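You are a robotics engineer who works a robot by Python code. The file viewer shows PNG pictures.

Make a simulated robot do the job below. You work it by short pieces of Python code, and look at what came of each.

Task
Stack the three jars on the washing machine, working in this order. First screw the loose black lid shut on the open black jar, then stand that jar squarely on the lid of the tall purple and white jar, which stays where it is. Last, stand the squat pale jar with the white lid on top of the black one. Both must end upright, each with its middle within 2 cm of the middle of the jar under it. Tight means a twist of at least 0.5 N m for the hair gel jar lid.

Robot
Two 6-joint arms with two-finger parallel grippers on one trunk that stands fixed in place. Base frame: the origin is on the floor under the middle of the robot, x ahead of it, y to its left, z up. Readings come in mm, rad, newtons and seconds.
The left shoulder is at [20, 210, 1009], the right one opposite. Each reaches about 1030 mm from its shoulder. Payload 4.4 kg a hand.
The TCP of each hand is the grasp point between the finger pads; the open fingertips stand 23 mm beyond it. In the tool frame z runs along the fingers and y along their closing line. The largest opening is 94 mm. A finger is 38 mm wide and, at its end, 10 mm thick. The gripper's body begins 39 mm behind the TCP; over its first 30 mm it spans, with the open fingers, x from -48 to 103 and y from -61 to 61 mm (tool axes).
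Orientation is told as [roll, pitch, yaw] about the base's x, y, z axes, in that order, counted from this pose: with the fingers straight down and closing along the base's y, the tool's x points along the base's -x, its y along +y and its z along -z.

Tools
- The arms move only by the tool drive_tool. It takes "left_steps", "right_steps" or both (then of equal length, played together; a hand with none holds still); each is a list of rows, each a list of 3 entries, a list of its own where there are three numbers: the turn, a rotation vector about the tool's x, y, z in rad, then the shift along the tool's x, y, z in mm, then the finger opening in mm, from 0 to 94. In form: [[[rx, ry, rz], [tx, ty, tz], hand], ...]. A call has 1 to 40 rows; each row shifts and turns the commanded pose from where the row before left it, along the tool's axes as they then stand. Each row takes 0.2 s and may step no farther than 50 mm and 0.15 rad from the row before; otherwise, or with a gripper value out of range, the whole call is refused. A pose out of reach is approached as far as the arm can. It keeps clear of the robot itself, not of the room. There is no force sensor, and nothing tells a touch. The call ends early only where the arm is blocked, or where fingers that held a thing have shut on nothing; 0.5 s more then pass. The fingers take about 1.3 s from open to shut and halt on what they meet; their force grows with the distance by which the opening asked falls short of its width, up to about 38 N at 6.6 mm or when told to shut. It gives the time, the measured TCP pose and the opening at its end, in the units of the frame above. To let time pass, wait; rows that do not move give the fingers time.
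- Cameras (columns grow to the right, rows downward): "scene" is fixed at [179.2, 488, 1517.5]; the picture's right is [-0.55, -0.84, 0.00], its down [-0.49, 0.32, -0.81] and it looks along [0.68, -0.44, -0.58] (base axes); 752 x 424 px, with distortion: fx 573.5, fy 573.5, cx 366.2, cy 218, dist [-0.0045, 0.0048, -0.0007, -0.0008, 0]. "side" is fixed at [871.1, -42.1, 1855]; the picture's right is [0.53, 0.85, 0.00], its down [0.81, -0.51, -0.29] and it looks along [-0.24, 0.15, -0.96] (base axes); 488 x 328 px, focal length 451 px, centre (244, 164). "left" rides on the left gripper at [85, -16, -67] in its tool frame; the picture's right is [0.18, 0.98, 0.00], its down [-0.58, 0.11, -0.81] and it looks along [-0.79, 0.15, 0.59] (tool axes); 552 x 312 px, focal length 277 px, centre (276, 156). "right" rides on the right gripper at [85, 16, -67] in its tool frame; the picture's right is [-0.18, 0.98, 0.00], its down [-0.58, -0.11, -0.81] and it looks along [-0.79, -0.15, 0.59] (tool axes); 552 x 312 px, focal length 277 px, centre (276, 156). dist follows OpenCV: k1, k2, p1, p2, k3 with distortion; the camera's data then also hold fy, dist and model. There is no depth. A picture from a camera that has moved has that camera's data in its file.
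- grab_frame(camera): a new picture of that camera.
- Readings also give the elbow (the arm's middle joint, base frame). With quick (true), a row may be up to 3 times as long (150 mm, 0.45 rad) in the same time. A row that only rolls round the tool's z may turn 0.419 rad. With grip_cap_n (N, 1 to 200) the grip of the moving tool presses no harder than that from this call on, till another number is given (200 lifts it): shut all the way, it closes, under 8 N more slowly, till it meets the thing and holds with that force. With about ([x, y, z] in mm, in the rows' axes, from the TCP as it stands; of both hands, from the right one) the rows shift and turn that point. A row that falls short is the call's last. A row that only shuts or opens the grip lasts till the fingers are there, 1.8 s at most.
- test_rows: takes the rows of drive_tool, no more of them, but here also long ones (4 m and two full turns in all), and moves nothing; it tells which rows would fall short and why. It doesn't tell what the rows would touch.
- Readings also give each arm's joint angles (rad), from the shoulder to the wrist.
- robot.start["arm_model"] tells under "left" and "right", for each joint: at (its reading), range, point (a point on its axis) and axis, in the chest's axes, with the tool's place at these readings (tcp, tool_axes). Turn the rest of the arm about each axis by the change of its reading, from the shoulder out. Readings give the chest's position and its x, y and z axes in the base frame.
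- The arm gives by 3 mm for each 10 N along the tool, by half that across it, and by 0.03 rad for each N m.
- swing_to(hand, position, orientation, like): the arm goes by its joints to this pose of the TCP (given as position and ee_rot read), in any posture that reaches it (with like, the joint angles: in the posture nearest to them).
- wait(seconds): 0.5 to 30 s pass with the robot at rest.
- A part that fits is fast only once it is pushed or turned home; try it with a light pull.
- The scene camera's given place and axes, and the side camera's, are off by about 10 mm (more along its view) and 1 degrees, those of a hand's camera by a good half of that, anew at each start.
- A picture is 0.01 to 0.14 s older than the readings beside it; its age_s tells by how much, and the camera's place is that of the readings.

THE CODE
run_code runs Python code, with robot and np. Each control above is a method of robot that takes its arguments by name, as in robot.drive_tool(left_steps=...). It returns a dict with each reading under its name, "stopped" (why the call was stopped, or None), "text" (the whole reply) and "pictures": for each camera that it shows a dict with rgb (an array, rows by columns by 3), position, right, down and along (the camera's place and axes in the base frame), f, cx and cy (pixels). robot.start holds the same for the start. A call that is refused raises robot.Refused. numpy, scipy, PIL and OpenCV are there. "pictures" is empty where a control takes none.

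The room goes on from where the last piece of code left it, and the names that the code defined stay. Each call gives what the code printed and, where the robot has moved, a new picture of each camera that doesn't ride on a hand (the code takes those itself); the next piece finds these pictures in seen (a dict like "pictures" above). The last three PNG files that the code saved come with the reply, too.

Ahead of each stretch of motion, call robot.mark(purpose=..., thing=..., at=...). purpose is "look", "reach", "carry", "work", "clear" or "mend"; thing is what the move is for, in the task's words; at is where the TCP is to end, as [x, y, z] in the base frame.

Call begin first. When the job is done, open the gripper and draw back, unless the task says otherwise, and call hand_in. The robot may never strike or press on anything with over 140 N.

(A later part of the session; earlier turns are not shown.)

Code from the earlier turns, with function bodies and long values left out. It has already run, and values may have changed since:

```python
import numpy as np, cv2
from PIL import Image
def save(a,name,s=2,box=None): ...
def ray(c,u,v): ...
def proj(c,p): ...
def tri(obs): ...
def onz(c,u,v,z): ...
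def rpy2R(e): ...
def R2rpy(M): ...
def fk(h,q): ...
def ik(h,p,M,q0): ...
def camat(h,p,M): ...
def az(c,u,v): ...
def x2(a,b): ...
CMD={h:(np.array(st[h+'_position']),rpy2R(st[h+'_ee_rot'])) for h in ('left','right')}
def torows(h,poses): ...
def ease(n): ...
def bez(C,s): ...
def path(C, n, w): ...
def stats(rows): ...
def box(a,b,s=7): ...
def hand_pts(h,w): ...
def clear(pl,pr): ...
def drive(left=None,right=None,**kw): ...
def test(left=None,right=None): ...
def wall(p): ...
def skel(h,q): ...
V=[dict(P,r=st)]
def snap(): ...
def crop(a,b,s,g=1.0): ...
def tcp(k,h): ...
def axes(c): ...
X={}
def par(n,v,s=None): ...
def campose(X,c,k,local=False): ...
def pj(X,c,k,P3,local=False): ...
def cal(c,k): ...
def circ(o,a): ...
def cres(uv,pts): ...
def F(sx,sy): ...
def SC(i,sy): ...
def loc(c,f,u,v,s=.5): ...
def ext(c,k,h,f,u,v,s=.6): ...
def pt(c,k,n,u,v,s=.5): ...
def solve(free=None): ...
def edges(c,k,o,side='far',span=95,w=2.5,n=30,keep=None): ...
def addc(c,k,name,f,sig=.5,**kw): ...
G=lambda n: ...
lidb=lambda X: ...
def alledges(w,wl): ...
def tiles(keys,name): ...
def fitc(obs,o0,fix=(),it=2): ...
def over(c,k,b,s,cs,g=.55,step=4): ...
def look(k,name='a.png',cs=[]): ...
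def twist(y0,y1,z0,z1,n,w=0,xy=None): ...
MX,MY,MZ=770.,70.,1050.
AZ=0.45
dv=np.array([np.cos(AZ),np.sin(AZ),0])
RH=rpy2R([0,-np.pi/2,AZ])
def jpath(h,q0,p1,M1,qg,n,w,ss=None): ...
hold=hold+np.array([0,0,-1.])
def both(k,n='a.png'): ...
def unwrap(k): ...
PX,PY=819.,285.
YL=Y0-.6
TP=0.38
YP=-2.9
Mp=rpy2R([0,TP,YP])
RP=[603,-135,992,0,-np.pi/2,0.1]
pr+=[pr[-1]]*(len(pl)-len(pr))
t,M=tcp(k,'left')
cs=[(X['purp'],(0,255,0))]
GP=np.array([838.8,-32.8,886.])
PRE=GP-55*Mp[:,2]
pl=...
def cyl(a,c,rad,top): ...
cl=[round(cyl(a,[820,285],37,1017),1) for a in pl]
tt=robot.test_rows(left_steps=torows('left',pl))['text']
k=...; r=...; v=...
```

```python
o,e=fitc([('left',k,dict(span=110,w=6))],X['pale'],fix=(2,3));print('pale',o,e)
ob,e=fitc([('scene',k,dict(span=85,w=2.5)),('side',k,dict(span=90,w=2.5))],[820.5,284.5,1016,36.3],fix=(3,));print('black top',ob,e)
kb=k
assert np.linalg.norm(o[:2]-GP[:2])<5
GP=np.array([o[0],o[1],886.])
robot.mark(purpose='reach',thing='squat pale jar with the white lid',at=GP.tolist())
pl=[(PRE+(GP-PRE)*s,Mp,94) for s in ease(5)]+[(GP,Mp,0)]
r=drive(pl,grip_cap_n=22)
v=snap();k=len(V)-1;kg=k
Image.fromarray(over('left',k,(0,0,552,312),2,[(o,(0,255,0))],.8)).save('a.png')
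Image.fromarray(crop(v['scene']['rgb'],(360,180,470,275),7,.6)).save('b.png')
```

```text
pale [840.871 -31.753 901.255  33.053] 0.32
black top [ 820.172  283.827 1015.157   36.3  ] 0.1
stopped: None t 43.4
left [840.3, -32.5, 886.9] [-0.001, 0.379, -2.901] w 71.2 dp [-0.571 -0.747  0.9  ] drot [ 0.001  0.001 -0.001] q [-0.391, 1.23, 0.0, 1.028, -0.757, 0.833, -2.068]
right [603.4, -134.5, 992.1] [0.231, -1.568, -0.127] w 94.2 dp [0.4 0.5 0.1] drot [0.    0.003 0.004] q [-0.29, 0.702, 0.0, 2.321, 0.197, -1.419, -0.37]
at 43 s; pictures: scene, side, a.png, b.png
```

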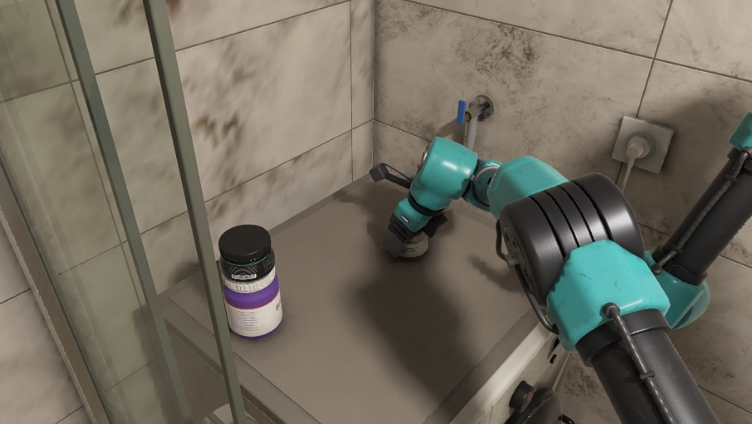

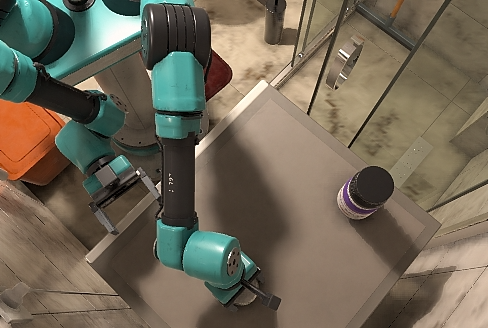

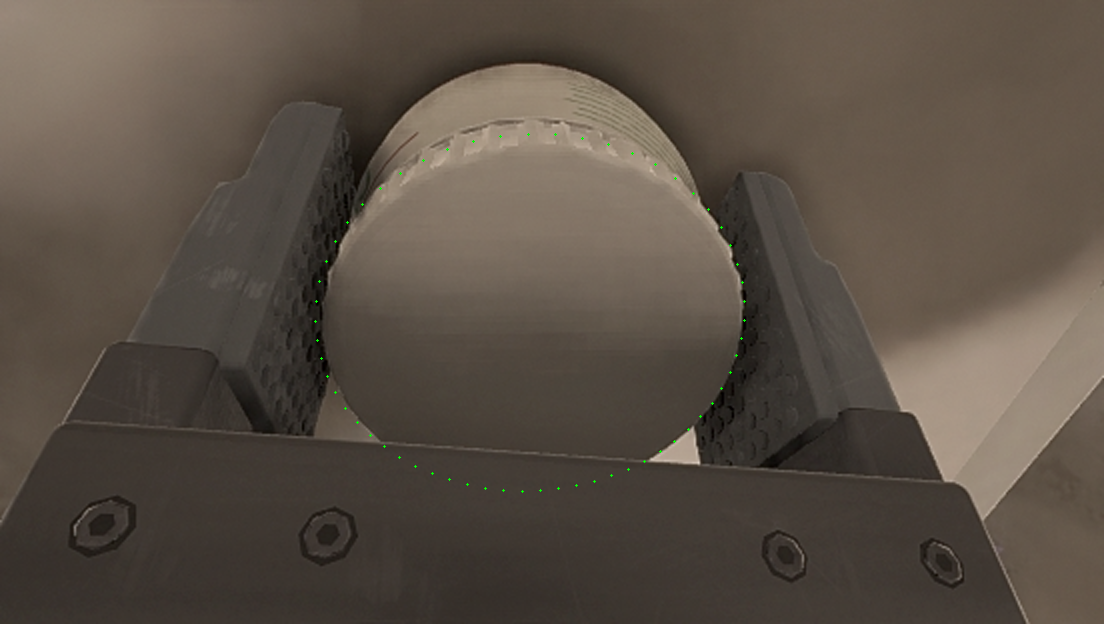

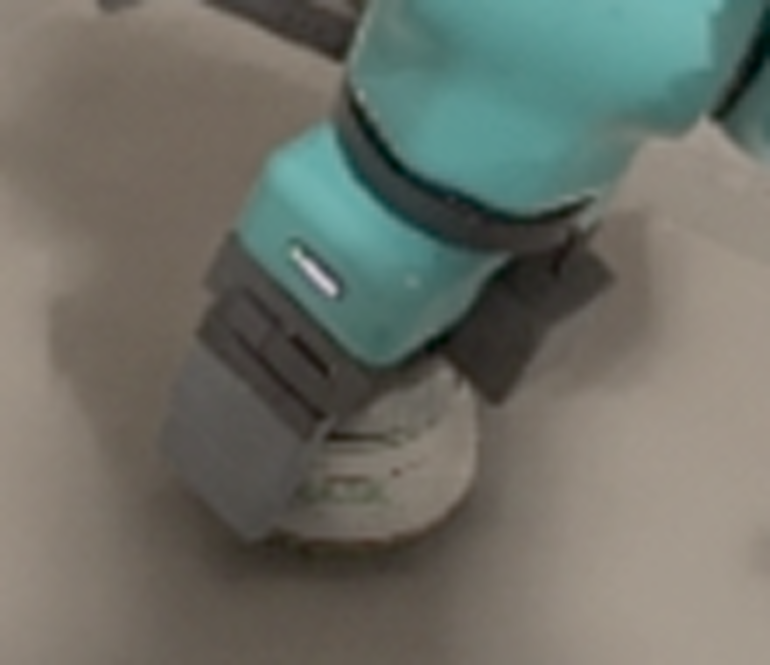

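```python
BX,BY=820.,284.4
E=[0,TP,YP]
pl=path([[*GP,*E],[GP[0]-3,GP[1],1010,*E],[828,70,1110,*E],[BX,BY-20,1100,*E],[BX,BY,1095,*E],[BX,BY,1063,*E]],20,0)
cl=[round(float(np.hypot(max(np.linalg.norm(a[0][:2]-[BX,BY])-92,0),max(a[0][2]-37-1016,0)))) for a in pl];print(cl,stats(torows('left',pl)))
tt=robot.test_rows(left_steps=torows('left',pl))['text'];print(tt)
assert min(cl)>=9 and 'every row' in tt
robot.mark(purpose='carry',thing='squat pale jar with the white lid',at=[BX,BY,1053])
r=drive(pl)
v=snap();k=len(V)-1
t,M=tcp(k,'left');cs=[(ob,(0,255,0)),([t[0],t[1],t[2]-30,35.6],(255,0,255)),([t[0],t[1],t[2]+14.4,33],(255,255,0))]
Image.fromarray(over('scene',k,(180,150,310,345),5,cs,.7)).save('a.png');Image.fromarray(over('left',k,(0,0,552,312),2,cs,.8)).save('b.png')
```

```text
[224, 222, 216, 206, 190, 169, 141, 110, 77, 49, 35, 37, 37, 35, 32, 27, 23, 18, 13, 10] (np.float64(8.695679412614084e-16), np.float64(37.37115645334629))
every row is in reach
stopped: None t 47.8
left [821.5, 283.6, 1061.6] [-0.001, 0.379, -2.904] w 71.2 dp [ 1.5 -0.8 -1.4] drot [ 0.001  0.001 -0.004] q [-0.106, 0.796, 0.0, 1.18, -0.592, 0.901, -2.55]
right [603.4, -134.6, 992.1] [0.226, -1.567, -0.127] w 94.2 dp [0.4 0.4 0.1] drot [ 0.     0.004 -0.001] q [-0.29, 0.702, 0.0, 2.321, 0.197, -1.419, -0.37]
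at 48 s; pictures: scene, side, a.png, b.png
```

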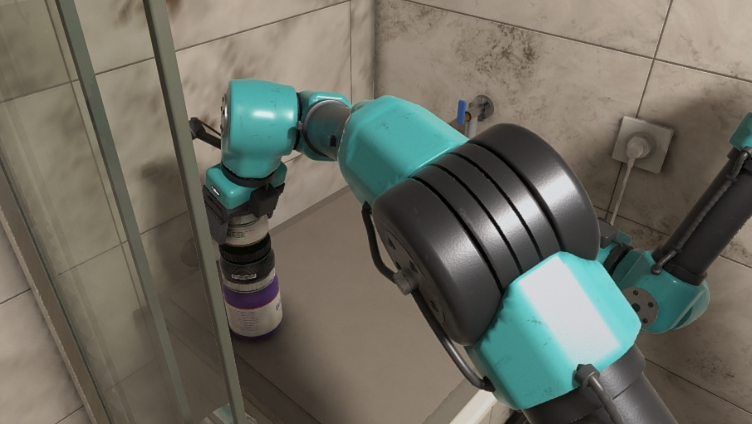

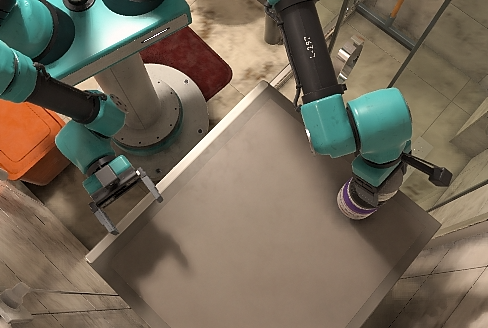

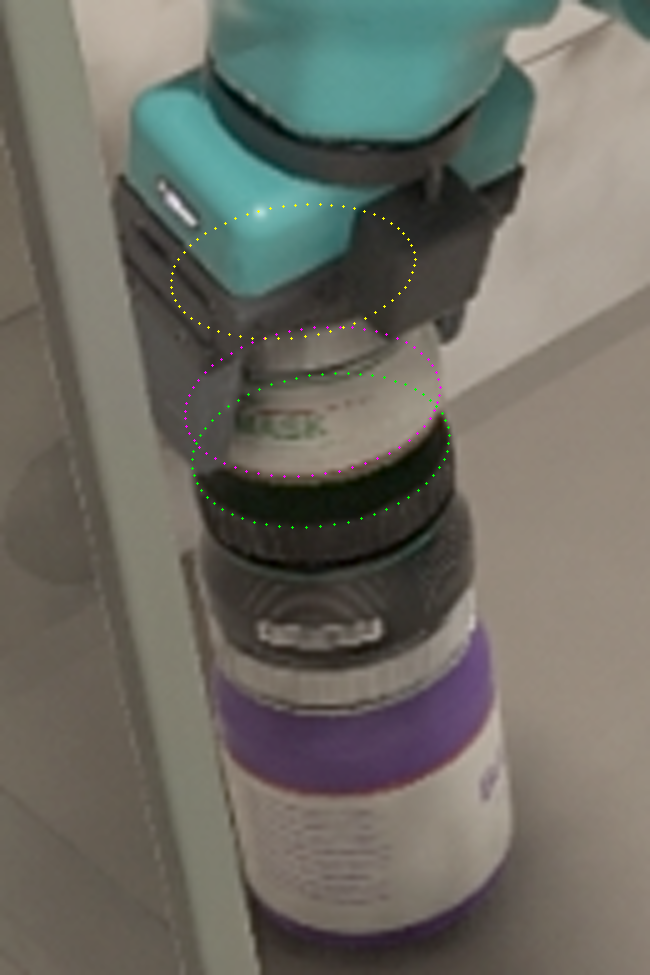

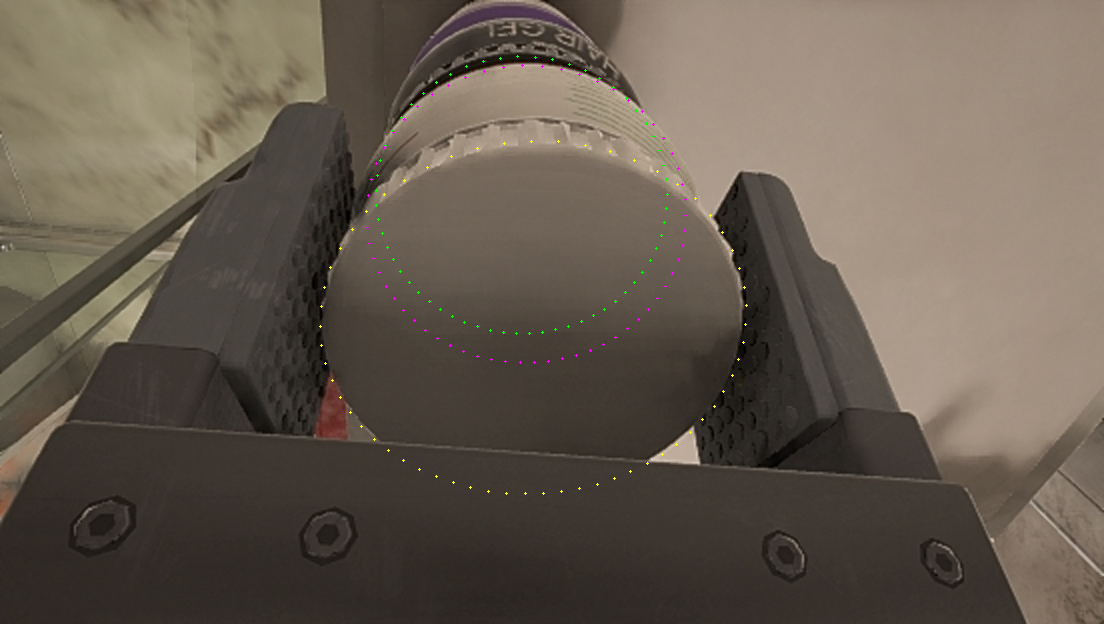

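```python
r=drive(path([[BX,BY,1063,*E],[BX-.7,BY+.3,1051.8,*E]],4,0))
v=snap();k=len(V)-1
Image.fromarray(over('scene',k,(180,150,310,345),5,[(ob,(0,255,0))],.7)).save('a.png')
```

```text
stopped: None t 48.9
left [820.9, 284.8, 1052.6] [-0.001, 0.379, -2.9] w 71.2 dp [1.6 0.1 0.8] drot [0.001 0.001 0.   ] q [-0.101, 0.801, 0.0, 1.197, -0.6, 0.88, -2.538]
right [603.4, -134.6, 992.1] [0.229, -1.567, -0.13] w 94.2 dp [0.4 0.4 0.1] drot [ 0.     0.004 -0.001] q [-0.29, 0.702, 0.0, 2.321, 0.197, -1.419, -0.37]
at 49 s; pictures: scene, side, a.png
```

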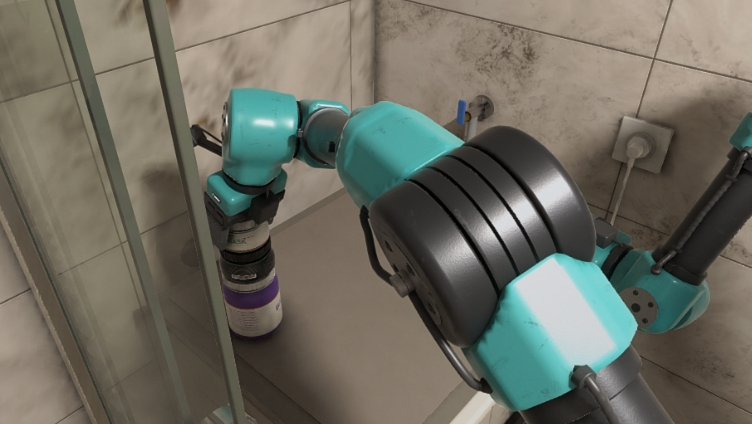

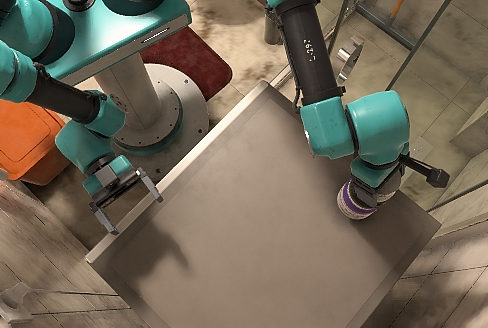

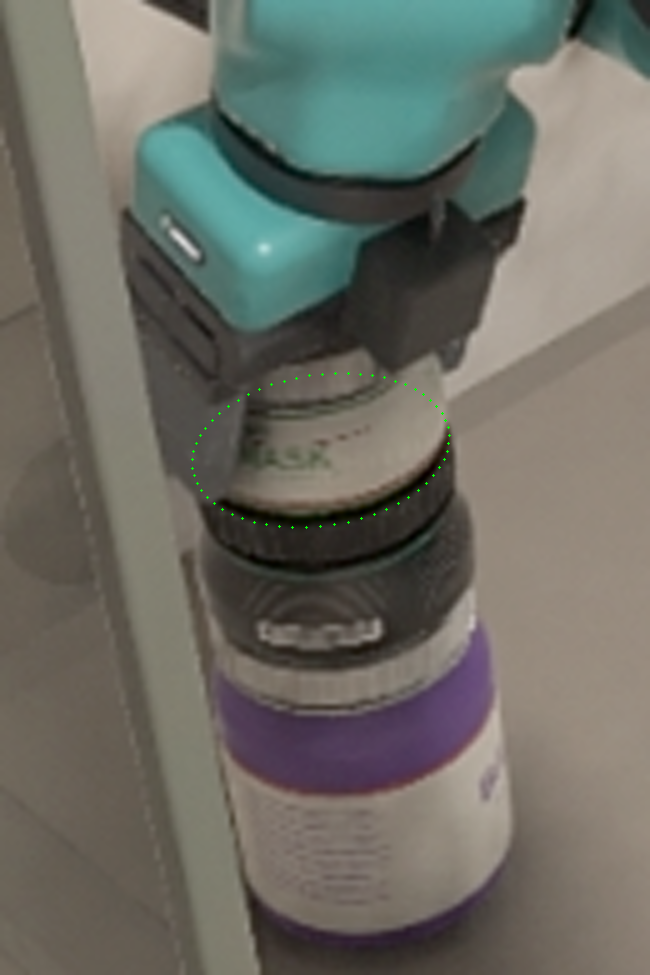

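```python
p0=CMD['left'][0];END=np.array([735,235,1165.])
robot.mark(purpose='clear',thing='squat pale jar with the white lid',at=END.tolist())
r=drive([(p0,Mp,94)])
assert r['left_width']>92
pl=path([[*p0,*E],[*(p0-55*Mp[:,2]),*E],[*(p0-100*Mp[:,2]),*E],[*END,*E]],9,94)
cl=[round(float(cyl(a,[820.7,284.6],35.6,1067.5)),1) for a in pl];print(cl)
assert min(cl)>8
r=drive(pl)
v=snap();k=len(V)-1
op,e=fitc([('scene',k,dict(span=85,w=2.5)),('side',k,dict(span=110,w=2.5))],[820.7,284.6,1067,33],fix=(3,));print('pale top',op,e)
cs=[(op,(255,0,0)),(ob,(0,255,0)),(X['purp'],(0,255,255))]
Image.fromarray(np.hstack([over('scene',k,(190,185,310,345),5,cs,.7,8),over('side',k,(325,145,415,225),10,cs,.8,8)])).save('a.png')
```

```text
stopped: None t 49.7
left [820.9, 284.9, 1052.8] [-0.001, 0.379, -2.9] w 94.2 dp [1.6 0.2 1. ] drot [0.001 0.001 0.   ] q [-0.101, 0.801, 0.0, 1.197, -0.6, 0.88, -2.538]
right [603.4, -134.5, 992.1] [0.231, -1.568, -0.129] w 94.2 dp [0.4 0.5 0.1] drot [0.    0.003 0.002] q [-0.29, 0.702, 0.0, 2.321, 0.197, -1.419, -0.37]
[11.0, 11.1, 13.0, 26.0, 42.7, 59.0, 73.0, 83.9, 90.6]
stopped: None t 52.1
left [734.8, 234.7, 1165.6] [-0.001, 0.379, -2.9] w 94.2 dp [-0.2 -0.3  0.6] drot [0.001 0.001 0.   ] q [-0.241, 0.562, 0.0, 1.408, -0.613, 0.976, -2.426]
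right [603.4, -134.6, 992.1] [0.229, -1.563, -0.126] w 94.2 dp [0.4 0.4 0.1] drot [0.001 0.008 0.003] q [-0.29, 0.702, 0.0, 2.321, 0.197, -1.419, -0.37]
pale top [ 820.329  283.036 1067.351   33.   ] 0.09
at 52 s; pictures: scene, side, a.png
```

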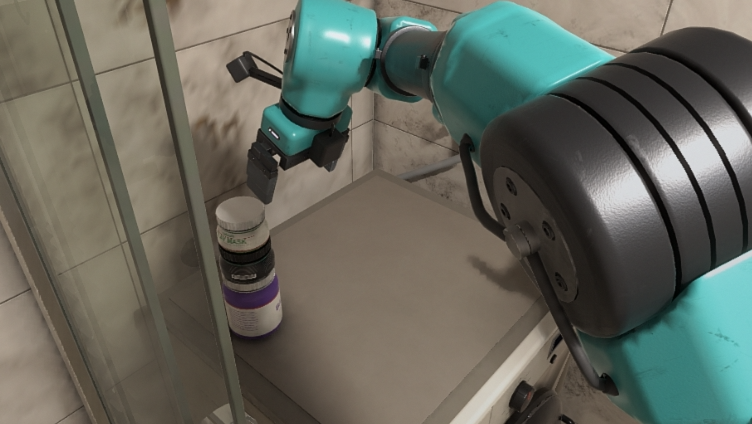

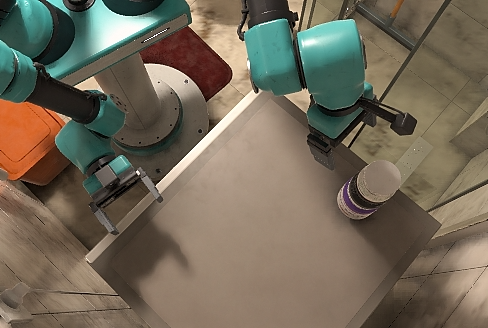

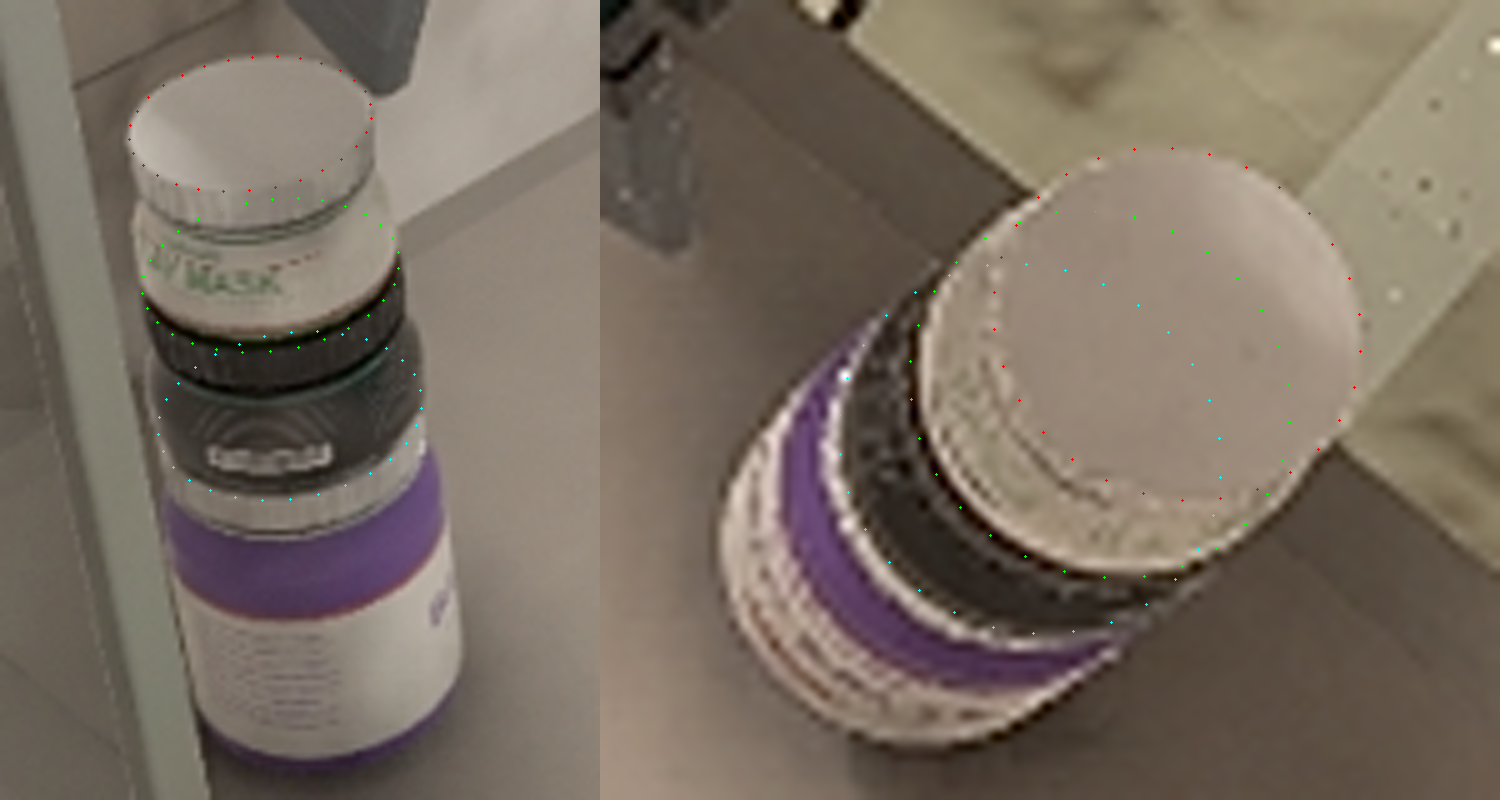

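Request:
hand_in()

```text
Handed in.
```

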